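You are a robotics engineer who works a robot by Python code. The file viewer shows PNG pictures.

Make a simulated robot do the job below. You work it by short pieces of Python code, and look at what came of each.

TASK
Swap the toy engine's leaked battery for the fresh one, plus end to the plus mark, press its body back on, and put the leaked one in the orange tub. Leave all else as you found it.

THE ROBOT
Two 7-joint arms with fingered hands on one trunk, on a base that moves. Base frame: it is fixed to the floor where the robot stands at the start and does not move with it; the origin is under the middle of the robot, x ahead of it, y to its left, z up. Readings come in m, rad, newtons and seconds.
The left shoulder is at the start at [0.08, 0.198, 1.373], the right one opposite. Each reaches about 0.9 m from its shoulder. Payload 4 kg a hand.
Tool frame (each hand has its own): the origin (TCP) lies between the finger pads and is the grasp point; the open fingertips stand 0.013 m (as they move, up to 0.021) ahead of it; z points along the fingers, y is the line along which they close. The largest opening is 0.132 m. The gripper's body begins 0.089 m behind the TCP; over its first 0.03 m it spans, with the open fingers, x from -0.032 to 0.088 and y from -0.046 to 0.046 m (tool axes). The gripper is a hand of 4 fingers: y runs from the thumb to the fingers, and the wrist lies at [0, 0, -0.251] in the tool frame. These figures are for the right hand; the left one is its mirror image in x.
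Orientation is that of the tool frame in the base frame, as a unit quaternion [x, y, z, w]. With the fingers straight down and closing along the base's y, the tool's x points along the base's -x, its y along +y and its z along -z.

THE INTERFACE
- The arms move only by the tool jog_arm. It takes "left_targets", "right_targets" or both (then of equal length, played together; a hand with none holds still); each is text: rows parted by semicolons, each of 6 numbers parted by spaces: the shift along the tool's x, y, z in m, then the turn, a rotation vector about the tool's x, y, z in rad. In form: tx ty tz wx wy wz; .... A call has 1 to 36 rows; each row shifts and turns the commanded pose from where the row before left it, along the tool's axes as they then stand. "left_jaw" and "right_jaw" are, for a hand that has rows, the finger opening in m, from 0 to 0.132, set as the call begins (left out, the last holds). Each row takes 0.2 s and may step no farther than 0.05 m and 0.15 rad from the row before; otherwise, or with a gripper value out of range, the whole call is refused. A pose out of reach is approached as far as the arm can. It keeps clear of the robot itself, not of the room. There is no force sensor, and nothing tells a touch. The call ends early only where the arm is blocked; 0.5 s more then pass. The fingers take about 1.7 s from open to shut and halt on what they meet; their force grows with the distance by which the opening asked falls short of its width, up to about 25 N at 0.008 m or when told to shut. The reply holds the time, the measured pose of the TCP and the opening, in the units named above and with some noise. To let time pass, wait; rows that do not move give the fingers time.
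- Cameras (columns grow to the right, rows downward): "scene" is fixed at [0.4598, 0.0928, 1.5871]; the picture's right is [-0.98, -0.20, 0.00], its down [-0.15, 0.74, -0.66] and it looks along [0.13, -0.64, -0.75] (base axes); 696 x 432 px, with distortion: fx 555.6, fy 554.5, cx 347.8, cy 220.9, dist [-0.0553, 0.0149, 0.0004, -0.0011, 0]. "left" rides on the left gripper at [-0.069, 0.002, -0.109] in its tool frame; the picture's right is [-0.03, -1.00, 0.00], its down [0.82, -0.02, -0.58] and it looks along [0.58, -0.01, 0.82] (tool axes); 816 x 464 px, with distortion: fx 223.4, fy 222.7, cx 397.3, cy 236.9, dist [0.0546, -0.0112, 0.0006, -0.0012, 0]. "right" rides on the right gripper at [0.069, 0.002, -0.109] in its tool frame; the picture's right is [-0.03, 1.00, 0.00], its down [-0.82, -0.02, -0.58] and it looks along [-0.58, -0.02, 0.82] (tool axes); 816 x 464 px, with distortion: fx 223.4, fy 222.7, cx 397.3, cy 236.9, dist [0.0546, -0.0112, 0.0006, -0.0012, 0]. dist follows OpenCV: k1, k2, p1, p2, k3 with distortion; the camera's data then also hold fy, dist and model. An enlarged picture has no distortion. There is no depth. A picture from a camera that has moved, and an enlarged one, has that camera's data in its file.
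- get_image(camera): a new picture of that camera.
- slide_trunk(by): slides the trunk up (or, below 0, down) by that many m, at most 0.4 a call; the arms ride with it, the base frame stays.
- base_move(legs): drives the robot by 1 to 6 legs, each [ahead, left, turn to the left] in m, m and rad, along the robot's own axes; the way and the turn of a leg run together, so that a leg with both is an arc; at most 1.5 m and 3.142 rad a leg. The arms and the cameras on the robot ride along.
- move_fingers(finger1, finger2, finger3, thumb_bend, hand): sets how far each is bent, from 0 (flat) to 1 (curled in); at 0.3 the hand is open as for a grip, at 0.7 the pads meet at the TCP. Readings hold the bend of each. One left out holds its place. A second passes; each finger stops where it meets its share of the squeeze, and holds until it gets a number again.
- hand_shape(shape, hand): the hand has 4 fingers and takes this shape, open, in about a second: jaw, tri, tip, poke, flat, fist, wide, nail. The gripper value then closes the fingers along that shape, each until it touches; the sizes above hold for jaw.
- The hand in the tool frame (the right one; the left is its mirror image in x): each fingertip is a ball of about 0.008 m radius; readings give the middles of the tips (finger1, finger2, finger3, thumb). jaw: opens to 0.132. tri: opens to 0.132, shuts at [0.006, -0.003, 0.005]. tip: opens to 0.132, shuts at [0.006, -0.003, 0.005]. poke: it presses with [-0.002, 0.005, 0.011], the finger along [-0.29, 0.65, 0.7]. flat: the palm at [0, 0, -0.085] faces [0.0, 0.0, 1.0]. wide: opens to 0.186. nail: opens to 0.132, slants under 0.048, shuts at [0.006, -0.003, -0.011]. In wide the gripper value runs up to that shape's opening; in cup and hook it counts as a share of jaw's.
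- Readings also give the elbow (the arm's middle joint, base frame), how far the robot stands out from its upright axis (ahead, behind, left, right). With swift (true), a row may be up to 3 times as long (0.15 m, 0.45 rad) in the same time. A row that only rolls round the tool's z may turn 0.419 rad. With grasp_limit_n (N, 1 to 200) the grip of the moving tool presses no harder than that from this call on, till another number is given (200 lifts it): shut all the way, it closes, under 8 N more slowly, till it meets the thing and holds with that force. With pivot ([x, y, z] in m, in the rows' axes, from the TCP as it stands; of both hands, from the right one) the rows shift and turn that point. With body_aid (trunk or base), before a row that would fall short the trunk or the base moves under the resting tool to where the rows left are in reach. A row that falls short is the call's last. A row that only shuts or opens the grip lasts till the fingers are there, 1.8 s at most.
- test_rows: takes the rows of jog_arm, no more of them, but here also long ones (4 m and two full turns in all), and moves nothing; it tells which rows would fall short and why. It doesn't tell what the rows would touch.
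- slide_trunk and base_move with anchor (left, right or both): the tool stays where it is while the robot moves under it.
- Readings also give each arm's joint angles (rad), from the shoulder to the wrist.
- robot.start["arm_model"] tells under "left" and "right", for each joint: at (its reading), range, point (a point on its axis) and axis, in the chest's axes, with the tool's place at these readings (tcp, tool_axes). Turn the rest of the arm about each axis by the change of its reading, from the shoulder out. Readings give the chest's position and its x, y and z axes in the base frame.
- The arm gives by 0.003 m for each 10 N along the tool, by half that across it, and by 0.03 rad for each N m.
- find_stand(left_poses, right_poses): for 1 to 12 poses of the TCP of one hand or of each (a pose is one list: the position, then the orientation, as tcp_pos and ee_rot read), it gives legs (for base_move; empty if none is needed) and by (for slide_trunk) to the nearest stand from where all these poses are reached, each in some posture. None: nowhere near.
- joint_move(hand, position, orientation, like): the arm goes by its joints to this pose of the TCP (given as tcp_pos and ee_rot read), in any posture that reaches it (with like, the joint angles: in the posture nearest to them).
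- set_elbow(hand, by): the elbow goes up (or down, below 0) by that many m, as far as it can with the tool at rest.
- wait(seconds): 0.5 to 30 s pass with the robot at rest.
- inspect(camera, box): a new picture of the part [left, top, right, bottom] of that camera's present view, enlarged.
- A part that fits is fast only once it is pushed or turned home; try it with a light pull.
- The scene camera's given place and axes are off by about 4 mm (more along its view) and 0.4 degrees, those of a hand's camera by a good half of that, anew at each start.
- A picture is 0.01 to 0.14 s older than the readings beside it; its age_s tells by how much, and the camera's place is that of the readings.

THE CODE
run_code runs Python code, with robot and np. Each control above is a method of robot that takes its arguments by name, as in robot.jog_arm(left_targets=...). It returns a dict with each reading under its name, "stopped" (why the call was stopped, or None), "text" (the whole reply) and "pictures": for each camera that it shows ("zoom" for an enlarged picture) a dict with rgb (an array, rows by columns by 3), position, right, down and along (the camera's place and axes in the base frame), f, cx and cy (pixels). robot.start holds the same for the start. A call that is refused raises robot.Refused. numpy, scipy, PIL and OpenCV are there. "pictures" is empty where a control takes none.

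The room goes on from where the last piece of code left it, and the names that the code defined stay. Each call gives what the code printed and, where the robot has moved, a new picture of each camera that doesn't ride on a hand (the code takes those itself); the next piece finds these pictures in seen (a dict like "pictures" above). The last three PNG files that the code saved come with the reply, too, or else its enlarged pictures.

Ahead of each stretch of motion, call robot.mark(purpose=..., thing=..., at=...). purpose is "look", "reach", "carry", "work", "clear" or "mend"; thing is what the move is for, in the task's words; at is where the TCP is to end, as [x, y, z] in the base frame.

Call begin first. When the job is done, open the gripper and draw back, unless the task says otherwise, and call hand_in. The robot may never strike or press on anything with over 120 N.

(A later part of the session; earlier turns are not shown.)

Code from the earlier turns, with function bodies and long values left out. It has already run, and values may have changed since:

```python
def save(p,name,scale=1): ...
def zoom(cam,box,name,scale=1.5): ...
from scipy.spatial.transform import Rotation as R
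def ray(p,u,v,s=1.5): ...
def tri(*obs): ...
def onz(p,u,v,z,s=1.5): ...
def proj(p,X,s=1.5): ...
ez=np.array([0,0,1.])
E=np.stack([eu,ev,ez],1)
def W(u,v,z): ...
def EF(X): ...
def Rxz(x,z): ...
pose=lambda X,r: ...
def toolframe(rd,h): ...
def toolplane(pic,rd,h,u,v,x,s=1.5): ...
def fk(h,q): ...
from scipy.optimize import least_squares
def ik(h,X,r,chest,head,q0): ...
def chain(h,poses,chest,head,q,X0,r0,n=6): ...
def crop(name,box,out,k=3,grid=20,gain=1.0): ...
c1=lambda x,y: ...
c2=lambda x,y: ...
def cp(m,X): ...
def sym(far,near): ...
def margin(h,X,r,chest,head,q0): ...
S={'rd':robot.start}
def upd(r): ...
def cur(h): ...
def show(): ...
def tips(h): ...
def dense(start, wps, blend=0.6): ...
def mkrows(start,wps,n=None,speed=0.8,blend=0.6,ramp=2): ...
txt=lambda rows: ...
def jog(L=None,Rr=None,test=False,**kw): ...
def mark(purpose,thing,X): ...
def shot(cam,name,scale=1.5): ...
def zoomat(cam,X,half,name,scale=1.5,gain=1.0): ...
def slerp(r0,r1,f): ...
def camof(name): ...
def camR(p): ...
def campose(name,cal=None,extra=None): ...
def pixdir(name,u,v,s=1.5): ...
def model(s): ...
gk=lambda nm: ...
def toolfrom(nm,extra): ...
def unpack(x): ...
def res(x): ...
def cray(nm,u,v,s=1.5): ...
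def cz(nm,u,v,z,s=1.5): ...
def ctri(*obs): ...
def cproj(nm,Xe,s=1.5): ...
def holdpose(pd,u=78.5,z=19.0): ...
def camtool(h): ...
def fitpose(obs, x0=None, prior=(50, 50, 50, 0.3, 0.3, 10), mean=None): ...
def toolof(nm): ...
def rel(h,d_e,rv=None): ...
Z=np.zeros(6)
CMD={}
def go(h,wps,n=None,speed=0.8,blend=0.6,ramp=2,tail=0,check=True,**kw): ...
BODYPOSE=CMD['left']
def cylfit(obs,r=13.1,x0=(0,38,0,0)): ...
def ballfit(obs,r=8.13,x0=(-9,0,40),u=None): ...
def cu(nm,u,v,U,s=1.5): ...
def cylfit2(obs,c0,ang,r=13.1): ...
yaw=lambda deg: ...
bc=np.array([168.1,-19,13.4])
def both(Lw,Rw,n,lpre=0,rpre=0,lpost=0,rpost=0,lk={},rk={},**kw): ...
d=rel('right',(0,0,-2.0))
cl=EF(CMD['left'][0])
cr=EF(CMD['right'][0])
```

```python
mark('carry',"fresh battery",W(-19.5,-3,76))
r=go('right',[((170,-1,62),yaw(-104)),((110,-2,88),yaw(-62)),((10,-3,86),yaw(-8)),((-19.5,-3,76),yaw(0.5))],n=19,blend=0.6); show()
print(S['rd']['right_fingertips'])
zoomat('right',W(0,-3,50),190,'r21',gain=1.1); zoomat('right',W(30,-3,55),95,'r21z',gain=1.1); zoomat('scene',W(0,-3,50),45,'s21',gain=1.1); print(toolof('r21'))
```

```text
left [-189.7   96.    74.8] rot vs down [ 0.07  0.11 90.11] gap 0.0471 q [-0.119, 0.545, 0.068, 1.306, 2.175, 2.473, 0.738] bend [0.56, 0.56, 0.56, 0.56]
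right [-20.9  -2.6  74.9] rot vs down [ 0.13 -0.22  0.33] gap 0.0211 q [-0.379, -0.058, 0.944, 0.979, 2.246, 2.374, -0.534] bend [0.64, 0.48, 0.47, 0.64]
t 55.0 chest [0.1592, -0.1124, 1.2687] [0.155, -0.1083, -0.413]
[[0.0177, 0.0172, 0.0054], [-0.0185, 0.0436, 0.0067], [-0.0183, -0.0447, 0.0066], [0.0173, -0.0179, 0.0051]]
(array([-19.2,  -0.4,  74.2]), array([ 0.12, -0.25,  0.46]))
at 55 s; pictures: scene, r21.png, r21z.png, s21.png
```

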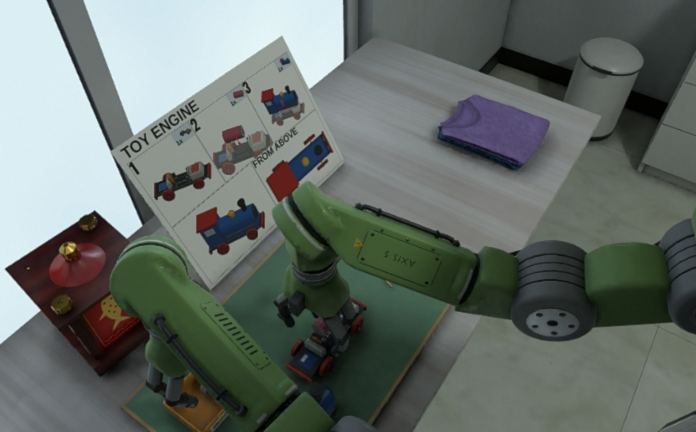

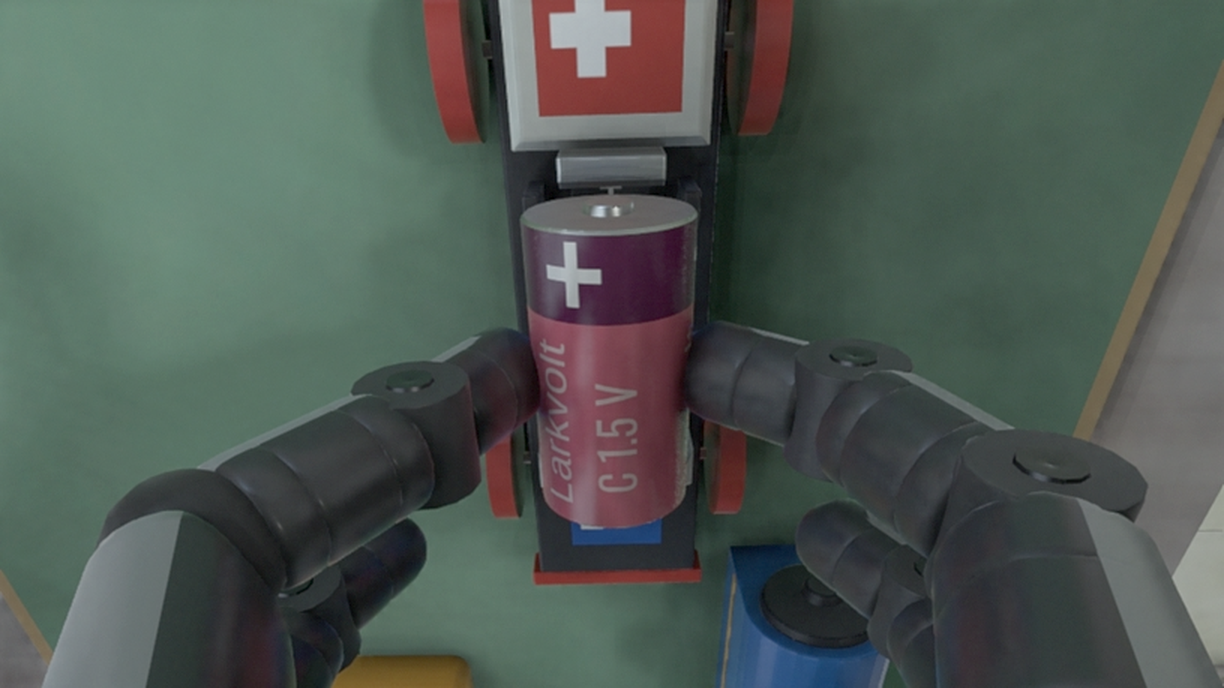

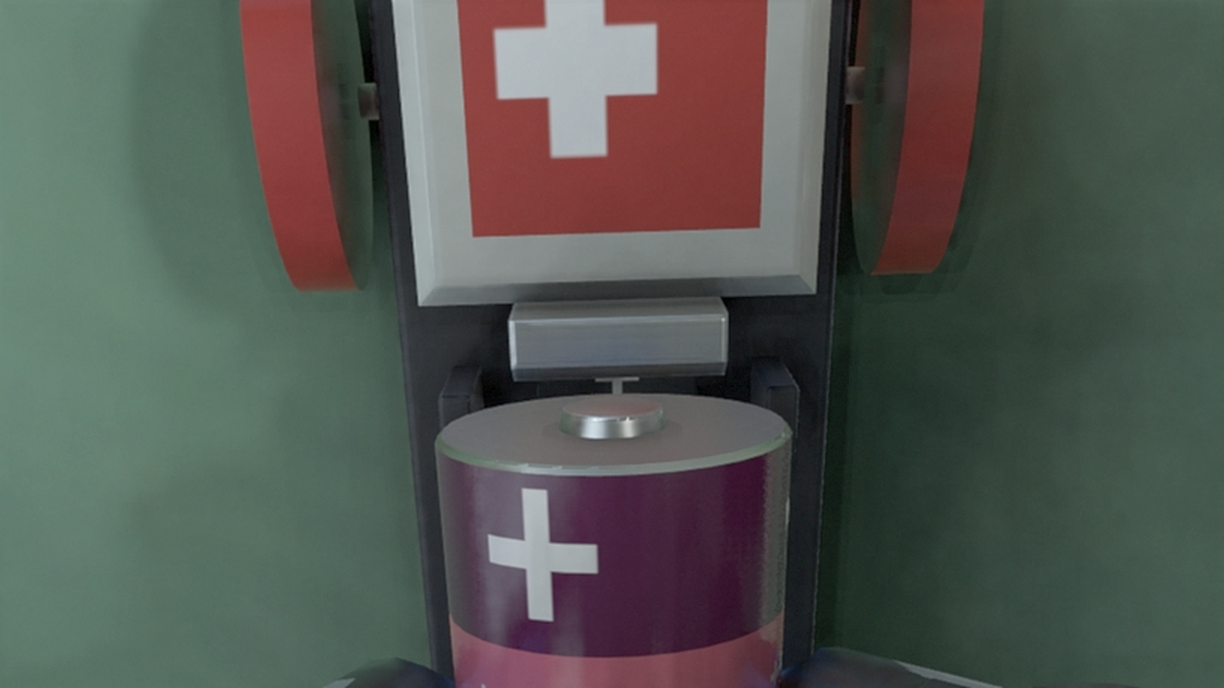

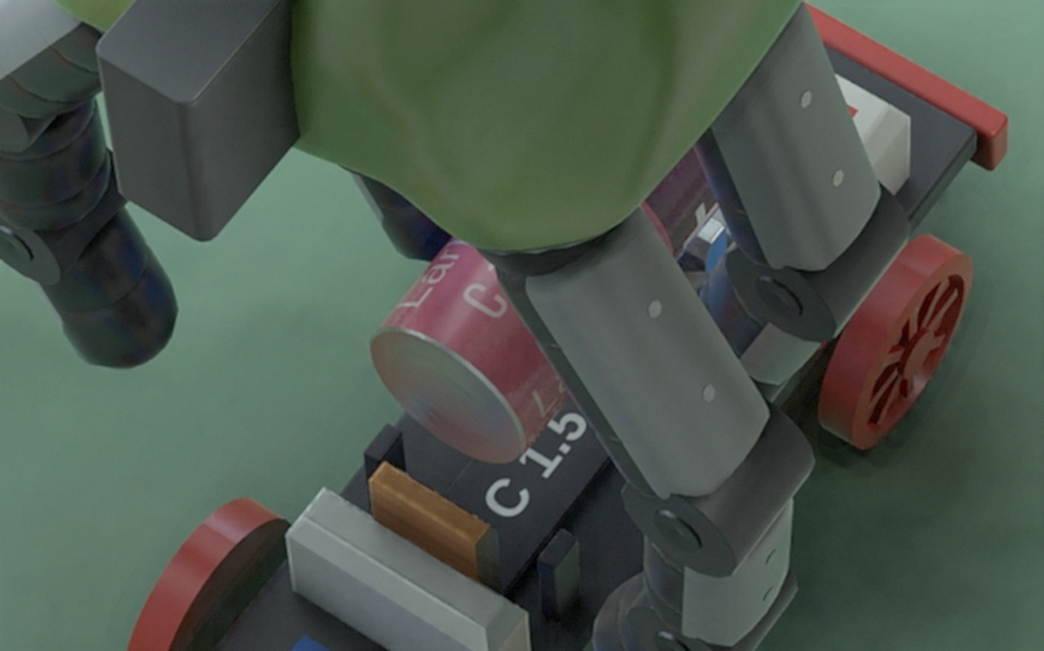

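```python
ch=fitpose([('r21z','pRF',472,237),('r21z','pRN',760,227),('r21z','plFF',509,321),('r21z','plFN',728,316),('r21z','plRF',512,369),('r21z','plRN',725,364),('r21','rbtF',534,585),('r21','rbtN',701,581)],prior=(50,50,3,.15,.15,10))
def batfit(rim,sil,endtop,x0,r=12.95,Lh=24.1):
    # rim: pixels on the plus face's rim; sil: flank pixels; endtop: pixels on the minus end's rim
    def f(x):
        d=R.from_euler('zy',[x[3],x[4]],degrees=True).apply([1,0,0]); c=x[:3]; out=[]
        for obs,s,rr in ((rim,Lh,r),(endtop,-Lh,r)):
            for o in obs:
                oo,dd=cray(*o); oo=EF(oo); dd=E.T@dd; cc=c+d*s; X=oo+dd*((cc-oo)@d)/(dd@d)
                out.append((np.linalg.norm(X-cc)-rr)*min(1,abs(dd@d)*1.5))
        for o in sil:
            oo,dd=cray(*o); oo=EF(oo); dd=E.T@dd; n=np.cross(d,dd); n/=np.linalg.norm(n); out.append(abs((oo-c)@n)-r)
        return np.r_[out,x[4]/10]
    s=least_squares(f,x0); print('battery',s.x.round(2),s.fun.round(2)); return s.x
bt=batfit([('r21z',612,393),('r21z',615,474),('r21z',500,402),('r21z',725,400),('r21z',500,468),('r21z',730,462)],[('r21z',436,450),('r21z',792,440),('r21z',452,660),('r21z',782,650),('r21',541,485),('r21',685,480)],[('r21',614,528),('r21',570,520),('r21',660,515)],[-1,-1,68,0.5,0])
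print('nub',cz('r21z',611,409,bt[2]),'plate chamfer',cz('r21z',619,378.5,ch[2]+46.5),'plate top rear',cz('r21z',618,366.5,ch[2]+49.5))
print('scene: minus face centre',cz('s21',448,396,bt[2]), 'spring top', cz('s21',440,495,49.3))
```

```text
pose [-2.06 -1.54 -2.03  0.01 -0.1   0.45] rms mm 0.15
battery [-0.94 -0.72 66.08  0.05 -0.91] [-0.16 -0.03  0.11 -0.12  0.08  0.01  0.08 -0.06 -0.4   0.12  0.13  0.18
  0.26  0.27  0.45 -0.09]
nub [24.4432 -0.5484 66.0839] plate chamfer [22.7574 -1.3925 44.4698] plate top rear [24.1977 -1.2848 47.4698]
scene: minus face centre [-22.4841  -1.6177  66.0839] spring top [-28.1132  -3.4643  49.3   ]
at 55 s; pictures: none, as the robot has not moved
```

```python
cr=EF(CMD['right'][0]); rr=R.from_euler('z',0.4,degrees=True)*CMD['right'][1]
mark('carry',"fresh battery",W(*(cr+[-2.3,-0.9,-13])))
r=go('right',[(cr+[-2.3,-0.9,-3],rr),(cr+[-2.3,-0.9,-13],rr)],n=5,blend=0.03); show()
zoomat('right',W(0,-3,45),190,'r22',gain=1.1); zoomat('right',W(30,-3,48),95,'r22z',gain=1.1); zoomat('scene',W(-15,-3,45),36,'s22',gain=1.1); print(toolof('r22'))
```

```text
left [-189.8   96.    74.8] rot vs down [ 0.07  0.11 90.11] gap 0.0471 q [-0.119, 0.545, 0.068, 1.306, 2.175, 2.473, 0.738] bend [0.56, 0.56, 0.56, 0.56]
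right [-19.7  -2.4  62.4] rot vs down [-0.13 -0.19  0.84] gap 0.0211 q [-0.382, -0.049, 0.906, 0.984, 2.276, 2.33, -0.51] bend [0.64, 0.48, 0.47, 0.64]
t 56.3 chest [0.1596, -0.1122, 1.2675] [0.155, -0.1083, -0.413]
(array([-21.2,  -0.4,  63.1]), array([-0.12, -0.13,  0.92]))
at 56 s; pictures: scene, r22.png, r22z.png, s22.png
```

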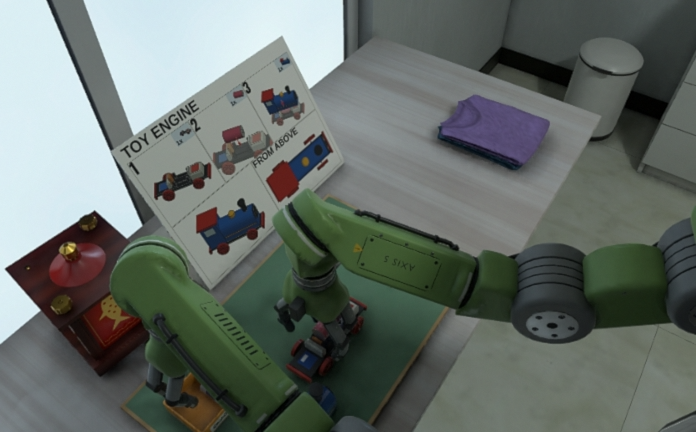

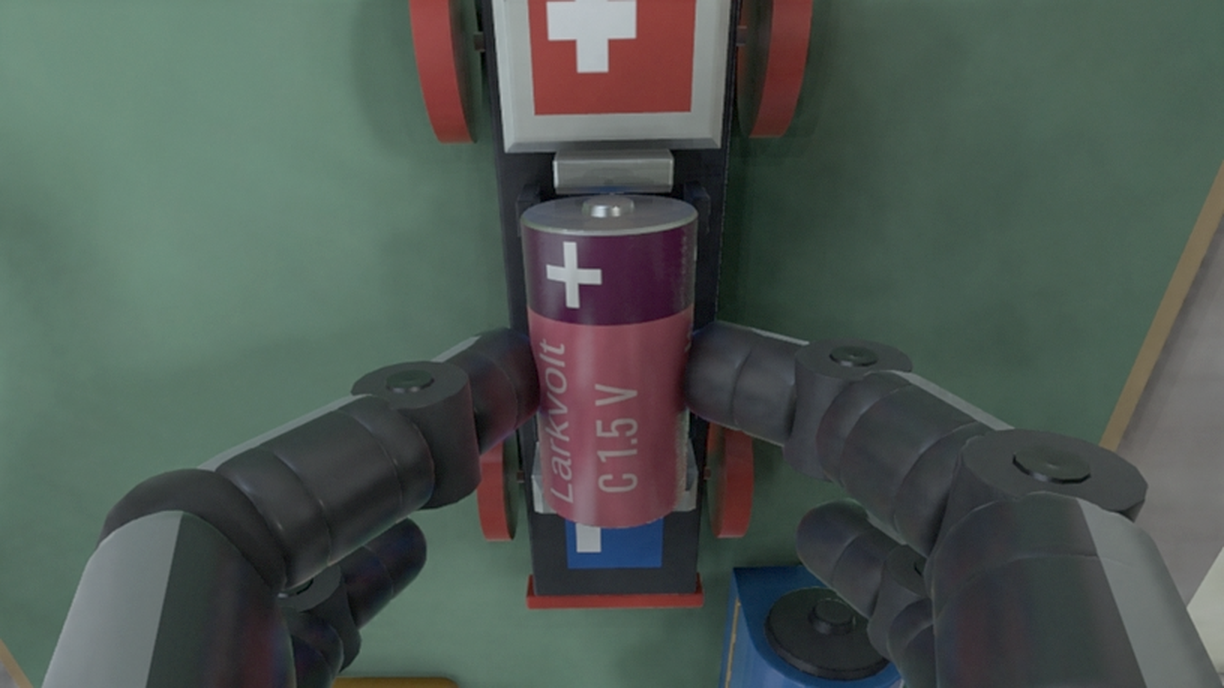

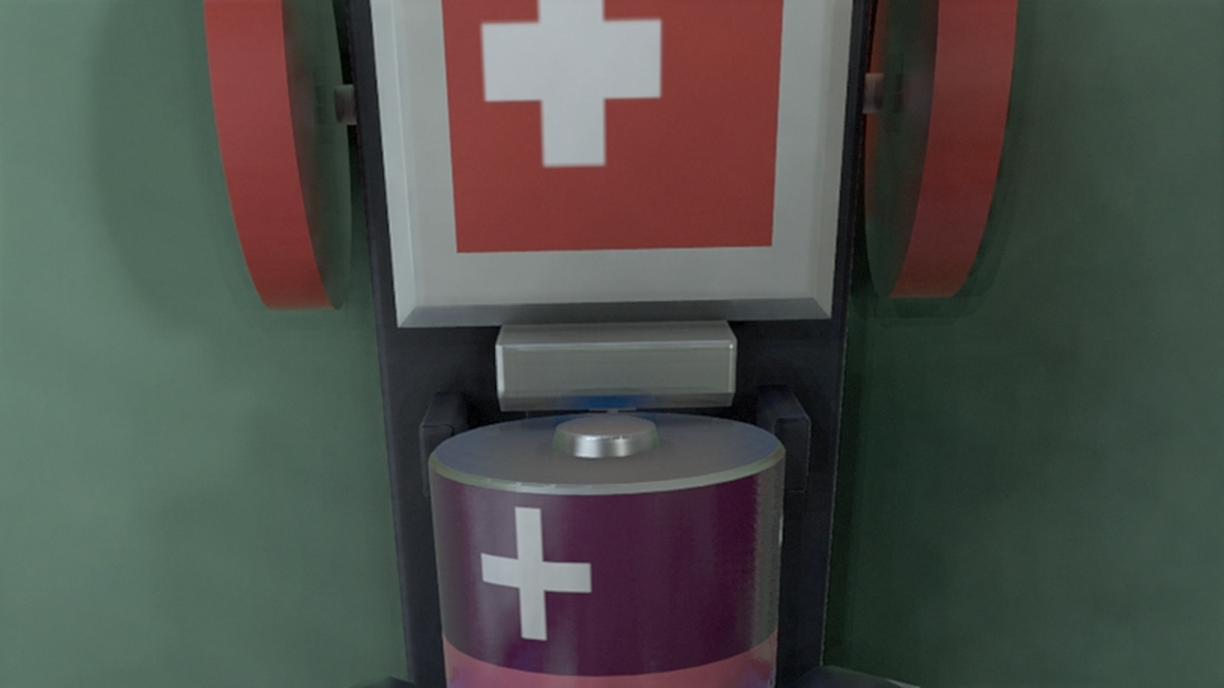

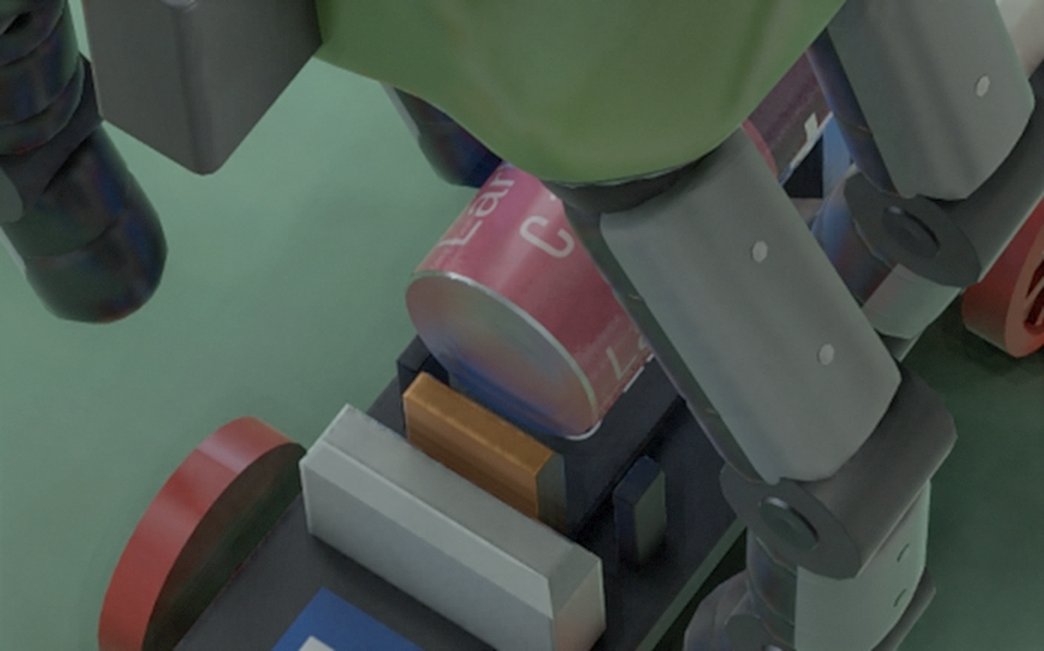

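```python
ch=fitpose([('r22z','pRF',457,253),('r22z','pRN',772,245),('r22z','plFF',497,344),('r22z','plFN',736,340),('r22z','plRF',499,398),('r22z','plRN',734,393),('r22','rbtF',527,609),('r22','rbtN',703,606)],prior=(50,50,3,.15,.15,10))
bt=batfit([('r22z',606,413),('r22z',608,495),('r22z',494,422),('r22z',719,420),('r22z',494,488),('r22z',724,482)],[('r22z',430,470),('r22z',786,460),('r22z',445,680),('r22z',776,670),('r22',541,485),('r22',685,480)],[('r22',614,528),('r22',570,520),('r22',660,515)],[-1,-1,55,0.5,0])
print('nub',cz('r22z',605,429,bt[2]),'plate chamfer',cz('r22z',617,409,ch[2]+46.5))
print('scene: minus face centre',cz('s22',502,354,bt[2]+2), 'spring top', cz('s22',488,413,49.3))
```

```text
pose [-2.87 -1.46 -1.07  0.   -0.08  0.4 ] rms mm 0.14
battery [-3.1  -0.66 54.86  0.48 -0.88] [-0.18  0.01  0.1  -0.12  0.05 -0.03  0.06 -0.06 -0.4   0.12  0.15  0.24
  0.3   0.29  0.47 -0.09]
nub [22.2915 -0.3104 54.8593] plate chamfer [21.9234 -1.3735 45.4257]
scene: minus face centre [-24.7705  -2.8642  56.8593] spring top [-28.2811  -3.11    49.3   ]
at 56 s; pictures: none, as the robot has not moved
```

```python
cr=EF(CMD['right'][0])
mark('work',"fresh battery",W(*(cr+[-0.7,-0.85,-18])))
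steps=[(-0.6,-0.7,-2),(-0.1,-0.15,-3.5),(0,0,-4),(0,0,-4),(0,0,-3),(0,0,-2),(0,0,-1.5),(0,0,-1.2),(0,0,-1.0),(0,0,0)]
def steprows(h,steps,**kw):
    r_=CMD[h][1]; rows=[np.r_[r_.inv().apply(E@np.array(s_,float)/1000),0,0,0] for s_ in steps]
    r=jog(rows,None,**kw) if h=='left' else jog(None,rows,**kw)
    CMD[h]=cur(h) if r['stopped'] else (CMD[h][0]+E@np.sum(steps,0)/1000,r_)
    return r
steprows('right',steps); show(); print(EF(CMD['right'][0]),S['rd']['right_fingertips'])
zoomat('right',W(0,-3,40),190,'r23',gain=1.1); zoomat('right',W(28,-3,44),95,'r23z',gain=1.1); zoomat('scene',W(-15,-3,40),36,'s23',gain=1.1); print(toolof('r23'))
```

```text
left [-189.5   94.5   75.8] rot vs down [ 0.07  0.11 90.  ] gap 0.0471 q [-0.119, 0.545, 0.066, 1.306, 2.176, 2.471, 0.74] bend [0.56, 0.56, 0.56, 0.56]
right [-21.9  -2.9  43.6] rot vs down [ 0.22 -0.29  0.84] gap 0.0209 q [-0.386, -0.031, 0.841, 0.991, 2.321, 2.257, -0.457] bend [0.64, 0.48, 0.47, 0.64]
t 58.4 chest [0.1584, -0.1113, 1.2687] [0.155, -0.1083, -0.413]
[-22.5   -4.75  40.8 ] [[0.0181, 0.0194, 0.0046], [-0.0185, 0.0436, 0.0067], [-0.0183, -0.0447, 0.0066], [0.0179, -0.0163, 0.0052]]
(array([-21.6,  -1.4,  43.3]), array([ 0.23, -0.3 ,  0.74]))
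at 58 s; pictures: scene, r23.png, r23z.png, s23.png
```

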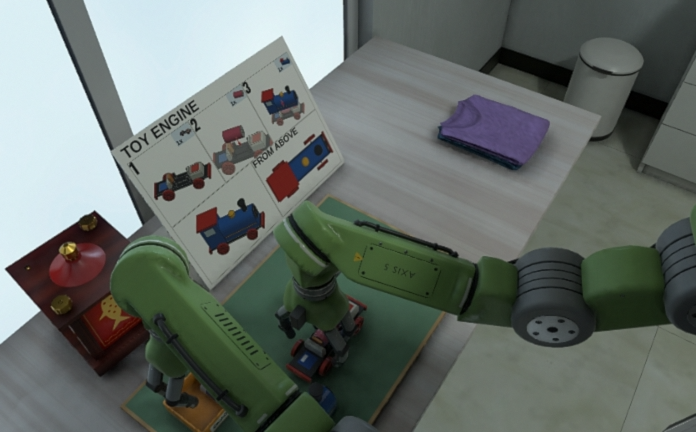

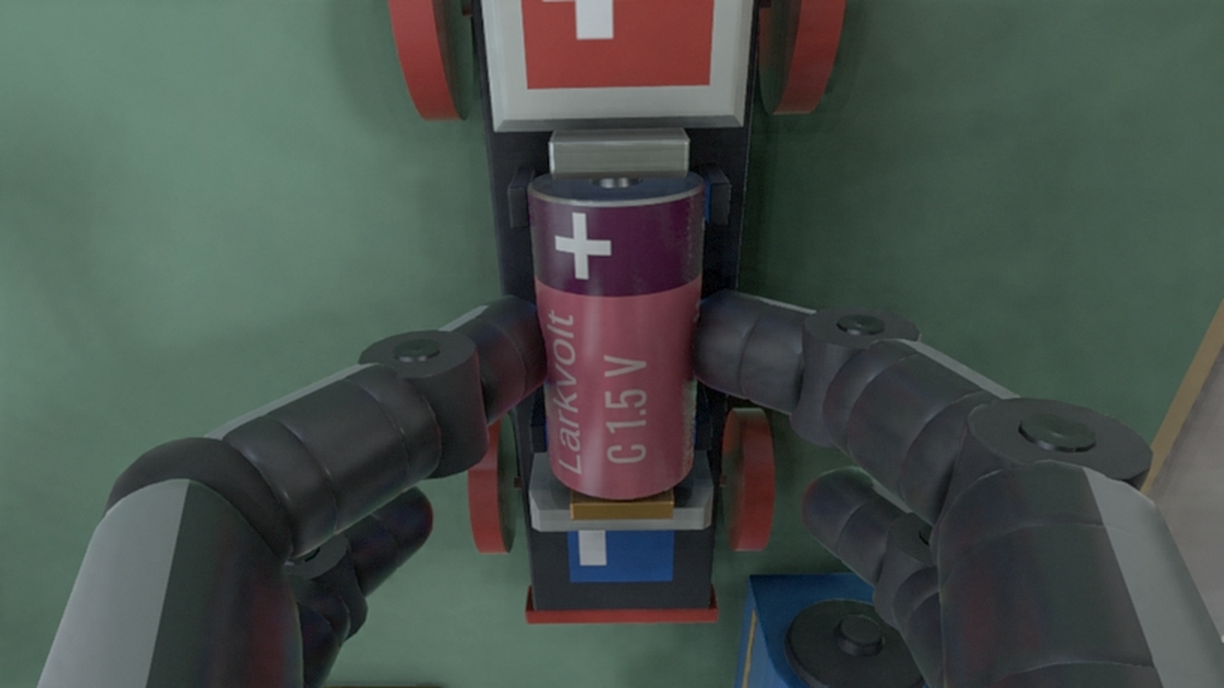

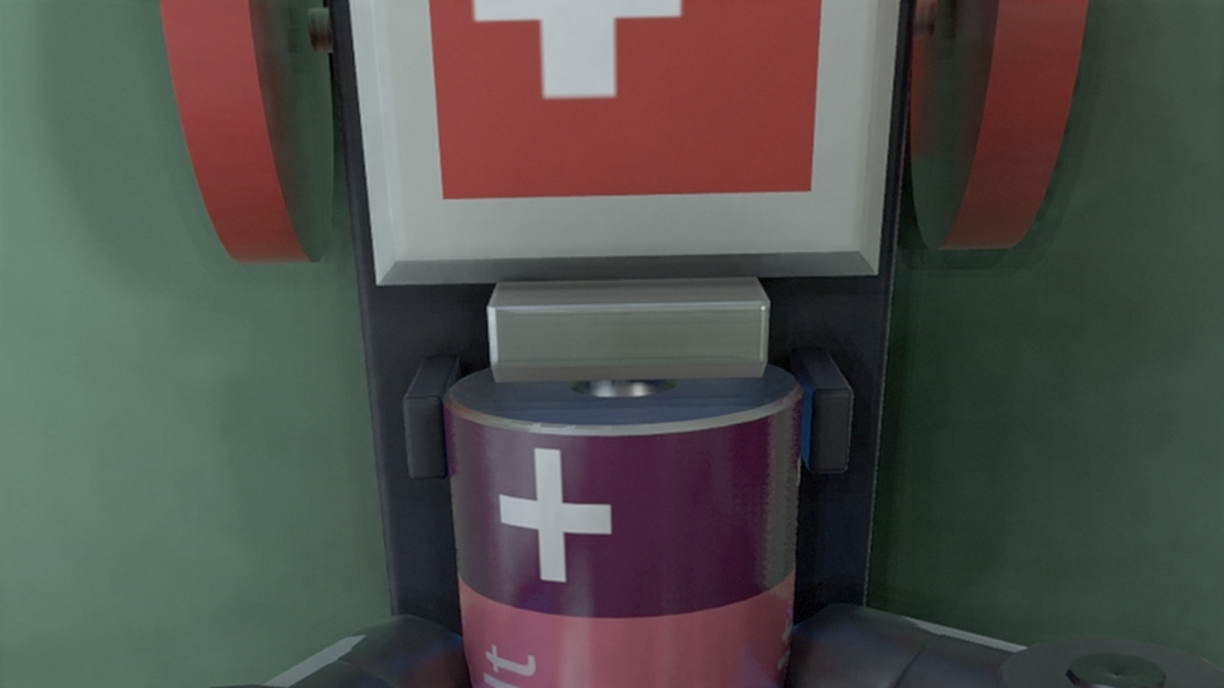

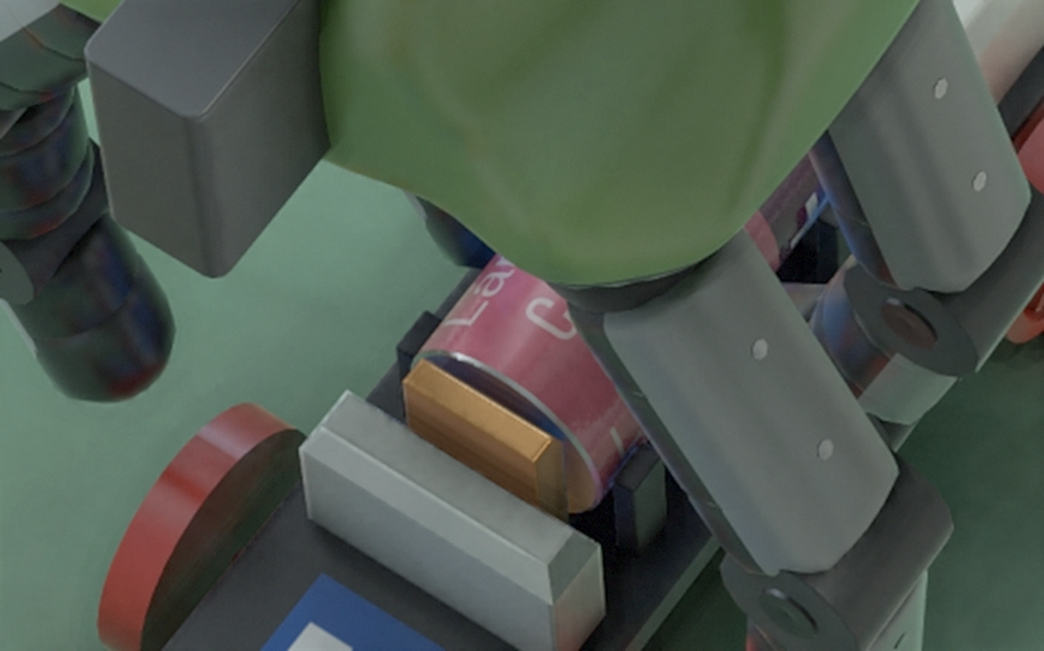

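```python
ch=fitpose([('r23z','pRF',443,199),('r23z','pRN',811,190),('r23z','plFF',489,307),('r23z','plFN',769,302),('r23z','plRF',491,367),('r23z','plRN',766,361),('r23','rbtF',526,624),('r23','rbtN',719,622)],prior=(50,50,3,.15,.15,10))
bt=batfit([('r23z',624,436),('r23z',480,373),('r23z',775,367),('r23z',510,428),('r23z',740,423)],[('r23z',445,410),('r23z',803,400),('r23z',462,620),('r23z',793,610),('r23',549,455),('r23',693,450)],[('r23',622,499),('r23',578,490),('r23',668,486)],[-3,-1,38,0.5,0])
print(bt[:3]-ch[:3])
# minus end's rim in the scene picture, on the plane of the spring's face
pts=np.array([cu('s23',*uv,-26.2) for uv in [(440,351),(480,362),(530,393),(575,440),(600,490)]])
s=least_squares(lambda x:np.hypot(pts[:,1]-x[0],pts[:,2]-x[1])-12.7,[-3,38]); print('scene new',s.x,s.fun)
pts=np.array([cu('l14',*uv,-24.8) for uv in [(536,180),(570,200),(625,208),(680,205),(715,185)]])
s=least_squares(lambda x:np.hypot(pts[:,1]-x[0],pts[:,2]-x[1])-12.7,[0,38]); print('old',s.x,s.fun)
```

```text
pose [-1.85 -2.23 -1.98 -0.01 -0.1   0.34] rms mm 0.17
battery [-3.23 -2.03 36.07  0.53 -1.56] [ 0.   -0.22 -0.11 -0.03  0.01  0.15 -0.15 -0.33  0.12  0.07  0.15  0.21
  0.31  0.37 -0.16]
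[-1.3853  0.2039 38.0425]
scene new [-3.6159 39.4232] [-0.0748 -0.0125  0.1958 -0.1914  0.0359]
old [ 1.1878 36.0615] [ 0.4259  0.013  -0.1198  0.0423  0.4047]
at 58 s; pictures: none, as the robot has not moved
```

```python
mark('work',"fresh battery",CMD['right'][0]+ez*0.007)
steprows('right',[(0,0.3,2),(0,0.3,2.5),(0,0,2.5)]); show()
zoomat('right',W(0,-3,44),190,'r24',gain=1.1); zoomat('right',W(28,-3,48),95,'r24z',gain=1.1); zoomat('scene',W(-15,-3,40),36,'s24',gain=1.1); print(toolof('r24'))
```

```text
left [-190.5   94.7   74.3] rot vs down [ 0.07  0.11 90.11] gap 0.0471 q [-0.119, 0.545, 0.068, 1.306, 2.175, 2.473, 0.738] bend [0.56, 0.56, 0.56, 0.56]
right [-21.5  -2.9  46.1] rot vs down [-0.13 -0.19  0.84] gap 0.0211 q [-0.382, -0.04, 0.853, 0.993, 2.314, 2.274, -0.469] bend [0.64, 0.48, 0.47, 0.64]
t 59.3 chest [0.1603, -0.1116, 1.2674] [0.1551, -0.1083, -0.413]
(array([-20.8,  -2. ,  45.4]), array([-0.09, -0.16,  0.87]))
at 59 s; pictures: scene, r24.png, r24z.png, s24.png
```

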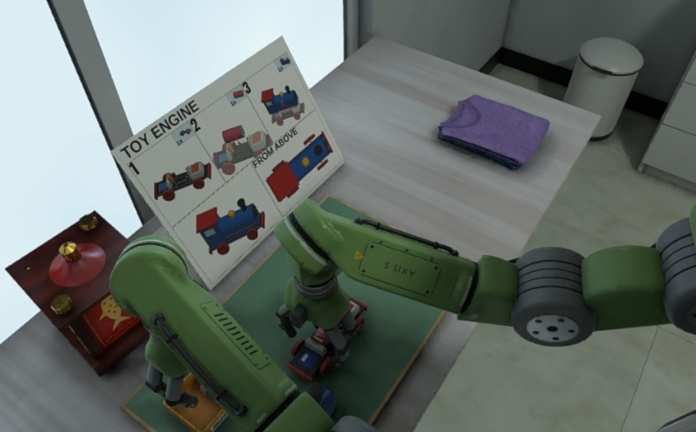

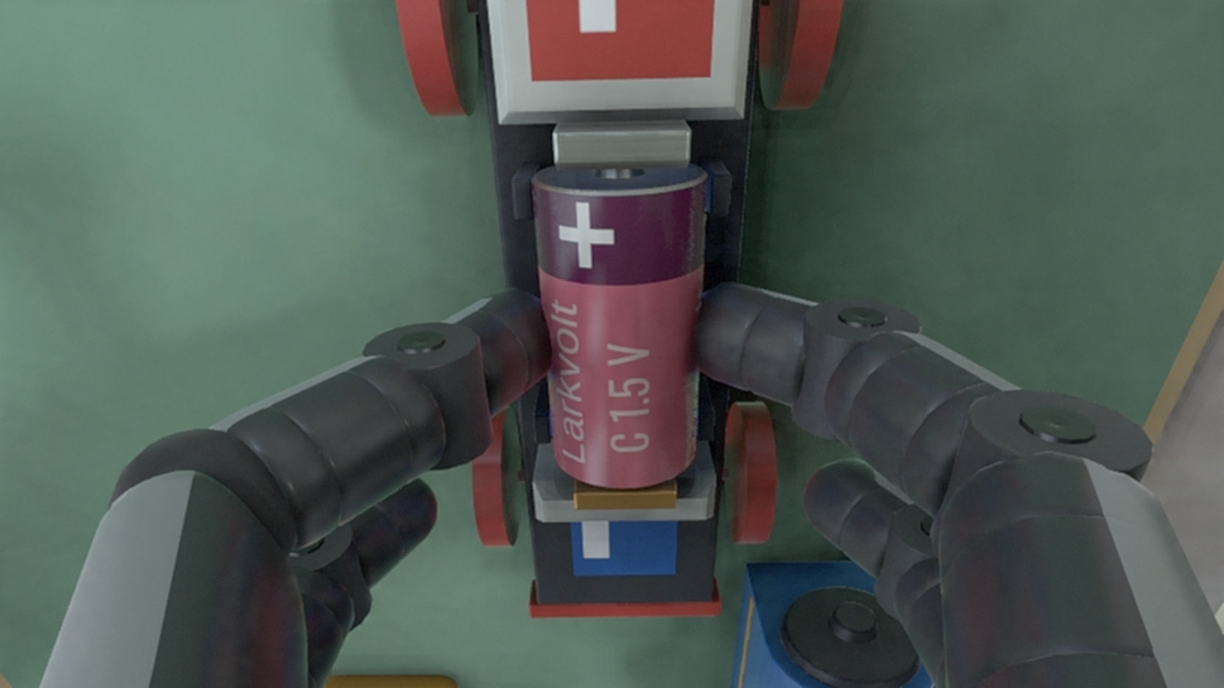

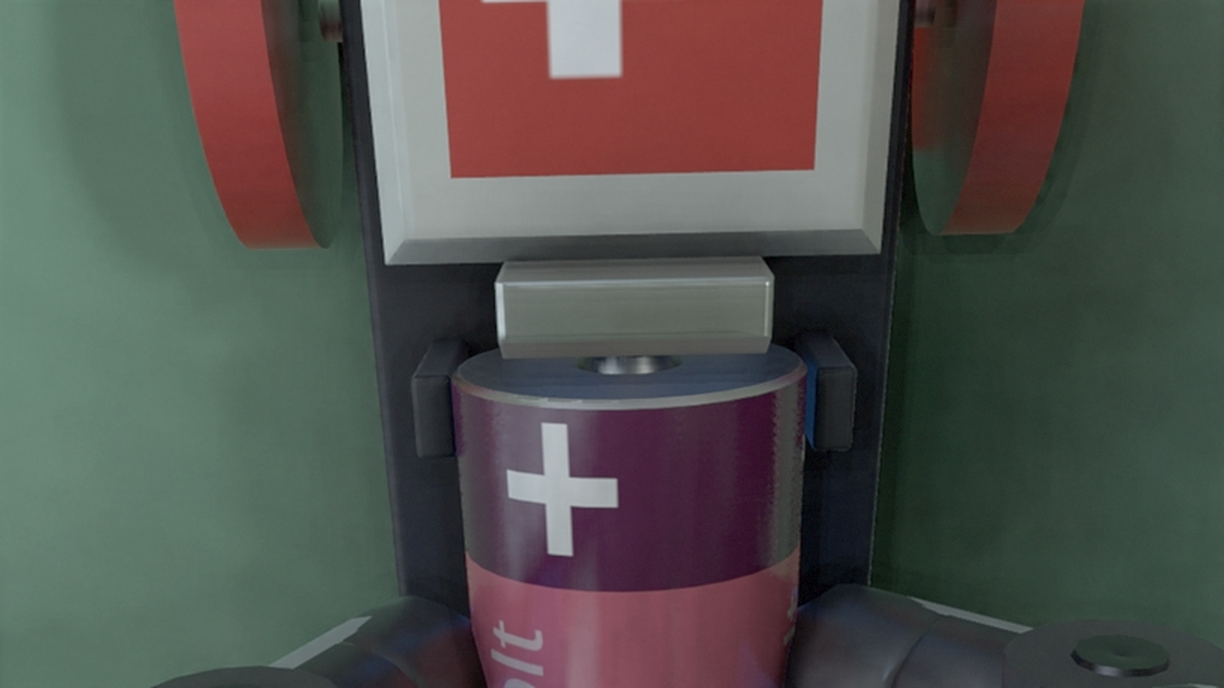

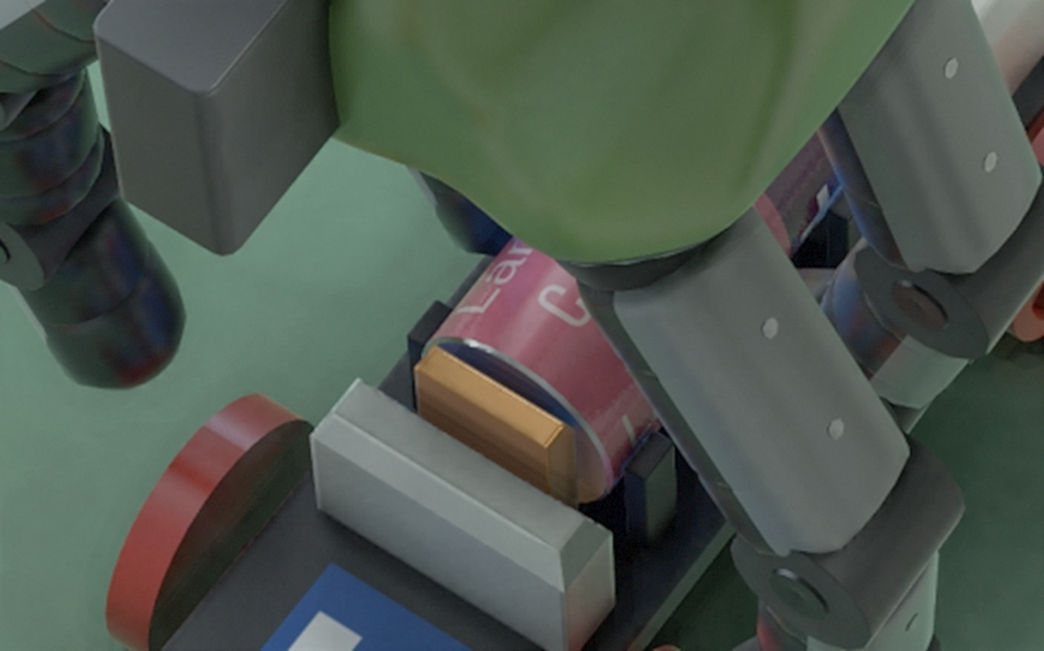

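```python
mark('clear',"fresh battery",W(165,-3,90))
steprows('right',[(0,0,-2),(0,0,-1.2)])
cr=EF(CMD['right'][0]); CMD['left']=(W(-189.8,95.2,75.2),yaw(90.05))
bp=EF(BODYPOSE[0])
r=both([((-186,70,100),yaw(76)),((-160,-30,106),yaw(18)),(bp+[0,0,72],BODYPOSE[1])],
       [(cr+[0,0,38],CMD['right'][1]),((40,-3,92),yaw(0.4)),((165,-3,90),yaw(0.4))],n=15,rpre=3,lk=dict(blend=0.5),rk=dict(blend=0.4),right_jaw=0.076)
mark('reach',"toy engine's body",BODYPOSE[0])
upd(robot.hand_shape(shape='jaw',hand='left')); show()
zoomat('left',W(-110,-40,40),260,'l25',gain=1.1); zoomat('right',W(0,-3,40),100,'r25',gain=1.1); zoomat('left',W(0,-3,40),80,'l25z',gain=1.1)
```

```text
left [-151.3  -61.9   95.3] rot vs down [-0.1   0.06  0.01] gap 0.1253 q [-0.274, -0.265, 0.864, 1.447, 1.902, 2.801, -0.949] bend [0.3, 0.31, 0.31, 0.32]
right [166.2  -0.4  88.6] rot vs down [ 0.03 -0.16  0.43] gap 0.0779 q [0.051, -0.229, 1.14, 0.969, 2.232, 2.396, -0.979] bend [0.47, 0.47, 0.47, 0.46]
t 64.4 chest [0.158, -0.1114, 1.2711] [0.155, -0.1083, -0.413]
at 64 s; pictures: scene, l25.png, r25.png, l25z.png
```

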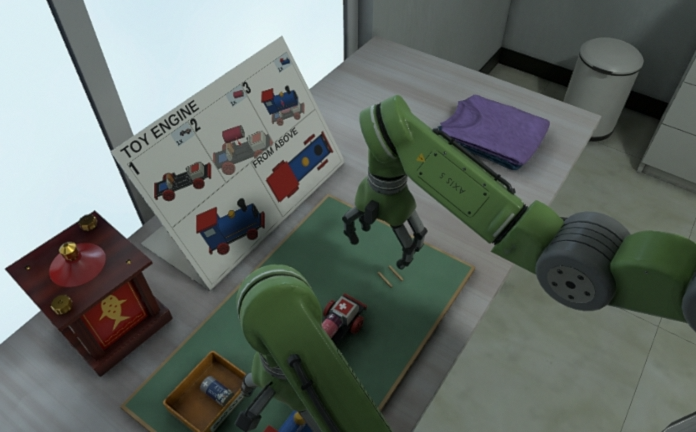

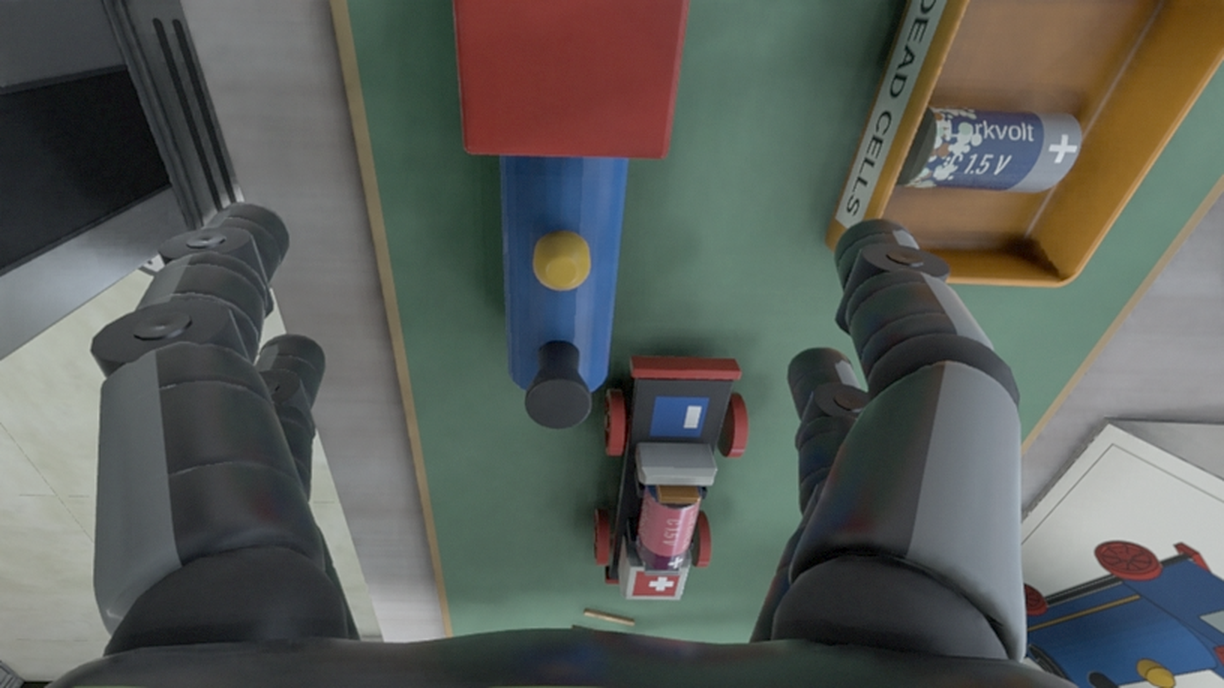

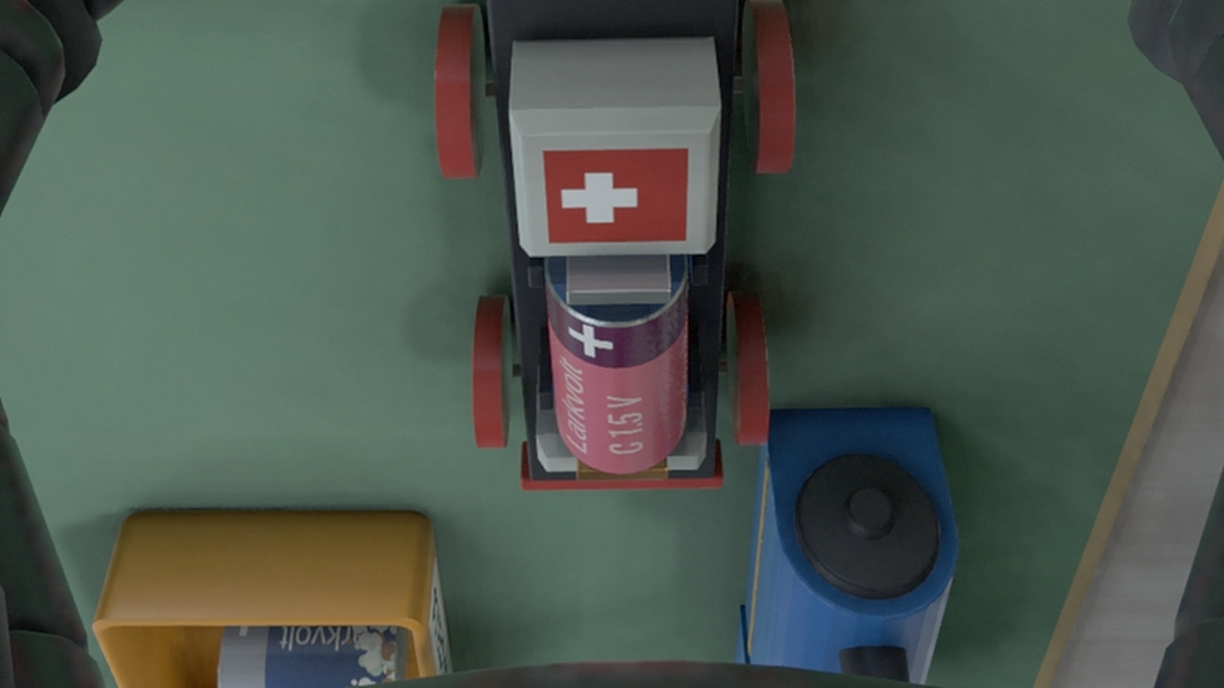

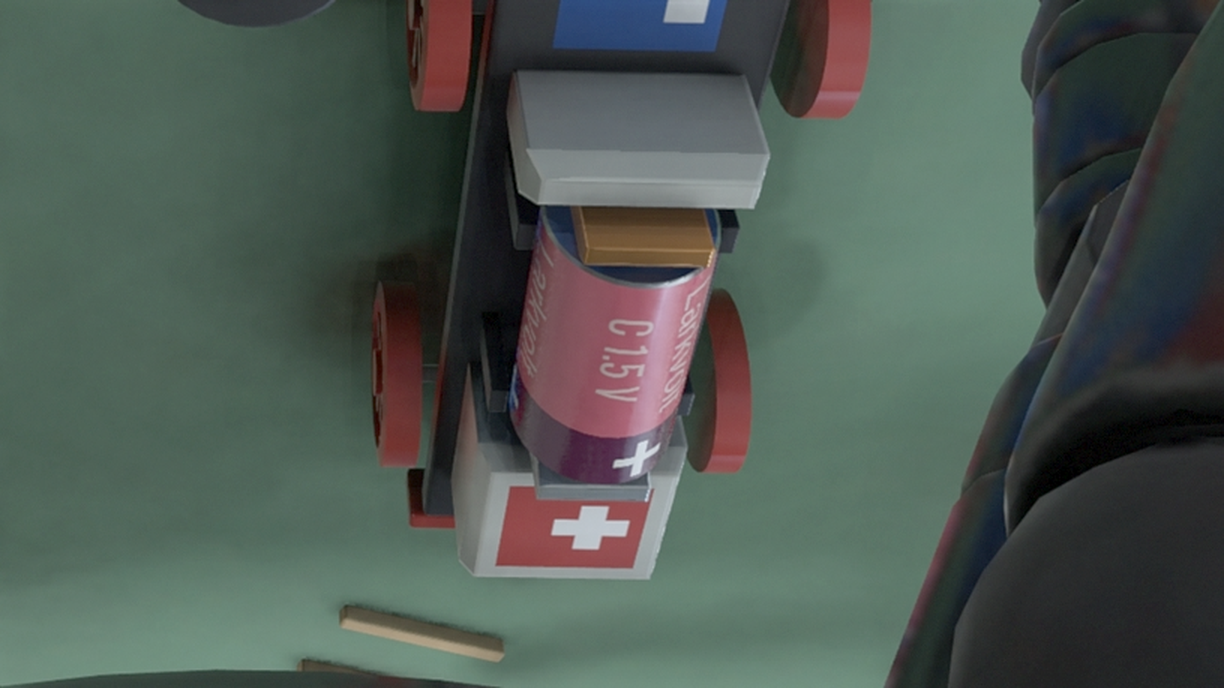

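```python
fitpose([('r25','pFF',543,151),('r25','pFN',689,148),('r25','pRF',549,243),('r25','pRN',686,240),('r25','rbtF',522,490),('r25','rbtN',723,488)],prior=(50,50,1,.1,.1,10))
fitpose([('l25z','pFN',496,567),('l25z','pFF',634,569),('l25z','pRN',510,486),('l25z','btN',410,527),('l25','rbtN',631,369),('l25','rbtF',741,371)],prior=(50,50,1,.1,.1,10))
fitpose([('l25','roofFN',464,154),('l25','roofFF',668,159),('l25','dome',561,271),('l25','chim',558,404)],x0=(-160,-60,-25,0,0,0),prior=(50,50,1,.1,.1,10)); print(toolof('l25'))
mark('reach',"toy engine's body",BODYPOSE[0])
r=go('left',[(bp,BODYPOSE[1])],n=8,left_jaw=0.062); show()
zoomat('left',W(-130,-60,40),260,'l26',gain=1.1); print(toolof('l26'),toolof('l12'))
```

```text
pose [-0.19 -2.01 -2.18 -0.01 -0.19  0.46] rms mm 0.22
pose [-4.38 -4.23  1.61  0.03  0.06  0.76] rms mm 0.36
pose [-160.41  -61.07  -23.56   -0.      0.02    0.18] rms mm 0.36
(array([-151. ,  -61.6,   96.2]), array([0.03, 0.05, 0.15]))
left [-150.7  -60.2   23.6] rot vs down [ 0.06 -0.32  0.01] gap 0.0605 q [-0.271, -0.168, 0.539, 1.522, 2.22, 2.423, -0.637] bend [0.52, 0.52, 0.52, 0.52]
right [166.2  -0.4  88.7] rot vs down [ 0.03 -0.16  0.43] gap 0.0779 q [0.051, -0.229, 1.133, 0.972, 2.238, 2.389, -0.974] bend [0.47, 0.47, 0.47, 0.46]
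t 66.6 chest [0.1583, -0.1114, 1.2724] [0.155, -0.1083, -0.413]
(array([-149.7,  -62.3,   24.7]), array([ 0.  , -0.17,  0.23])) (array([-151.8,  -59. ,   24.6]), array([ 0.28, -0.16,  0.08]))
at 67 s; pictures: scene, l26.png
```

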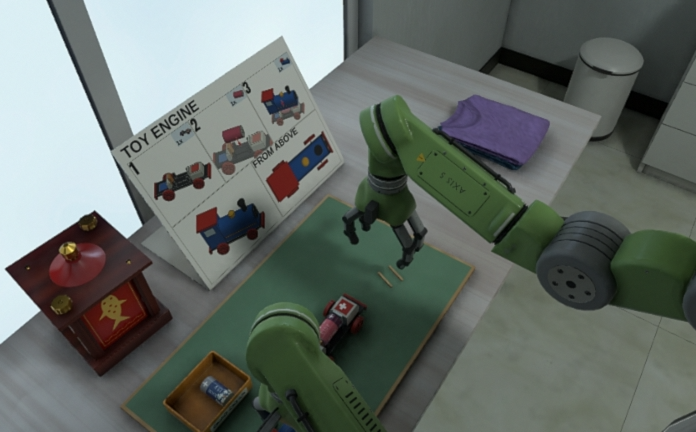

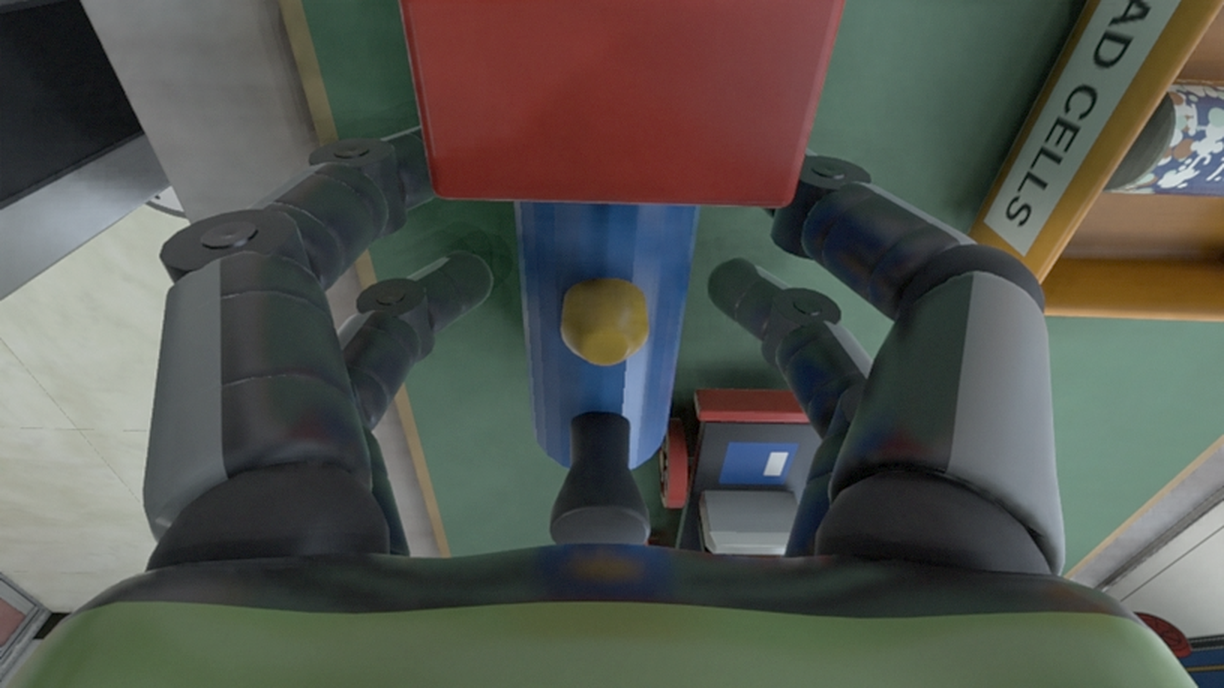

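```python
jog([Z],left_jaw=0); show()
if S['rd']['left_finger_gap']<0.04:
    rb=R.from_euler('z',0.45,degrees=True)*BODYPOSE[1]
    mark('carry',"toy engine's body",W(6.8,-2.5,72))
    r=go('left',[((-152,-60,62),),((-110,-35,88),),((-20,-4,90),rb),((6.8,-2.5,86),rb),((6.8,-2.5,72),rb)],n=15,blend=0.25,ramp=3); show()
    zoomat('left',W(20,0,75),230,'l27',gain=1.1); zoomat('right',W(70,-3,50),110,'r27',gain=1.1); zoomat('scene',W(-50,-3,55),50,'s27',gain=1.1); print(toolof('l27'))
```

```text
left [-150.8  -60.4   23.6] rot vs down [ 0.06 -0.32  0.17] gap 0.0364 q [-0.271, -0.168, 0.539, 1.522, 2.22, 2.423, -0.637] bend [0.59, 0.59, 0.59, 0.59]
right [166.2  -0.4  88.7] rot vs down [ 0.03 -0.16  0.43] gap 0.0779 q [0.051, -0.229, 1.133, 0.972, 2.238, 2.389, -0.974] bend [0.47, 0.47, 0.47, 0.46]
t 67.9 chest [0.1583, -0.1113, 1.2724] [0.155, -0.1083, -0.413]
left [ 9.2 -3.8 71.2] rot vs down [-0.   -0.41  0.27] gap 0.0368 q [-0.557, 0.3, 0.41, 1.194, 2.208, 2.438, -0.361] bend [0.59, 0.59, 0.6, 0.59]
right [166.6  -0.5  88.5] rot vs down [ 0.1  -0.06  0.43] gap 0.0779 q [0.052, -0.23, 1.134, 0.972, 2.238, 2.389, -0.976] bend [0.47, 0.47, 0.47, 0.46]
t 71.5 chest [0.1584, -0.1133, 1.2723] [0.155, -0.1083, -0.413]
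(array([10.3, -5.3, 71.8]), array([ 0.07, -0.17,  0.32]))
at 71 s; pictures: scene, l27.png, r27.png, s27.png
```

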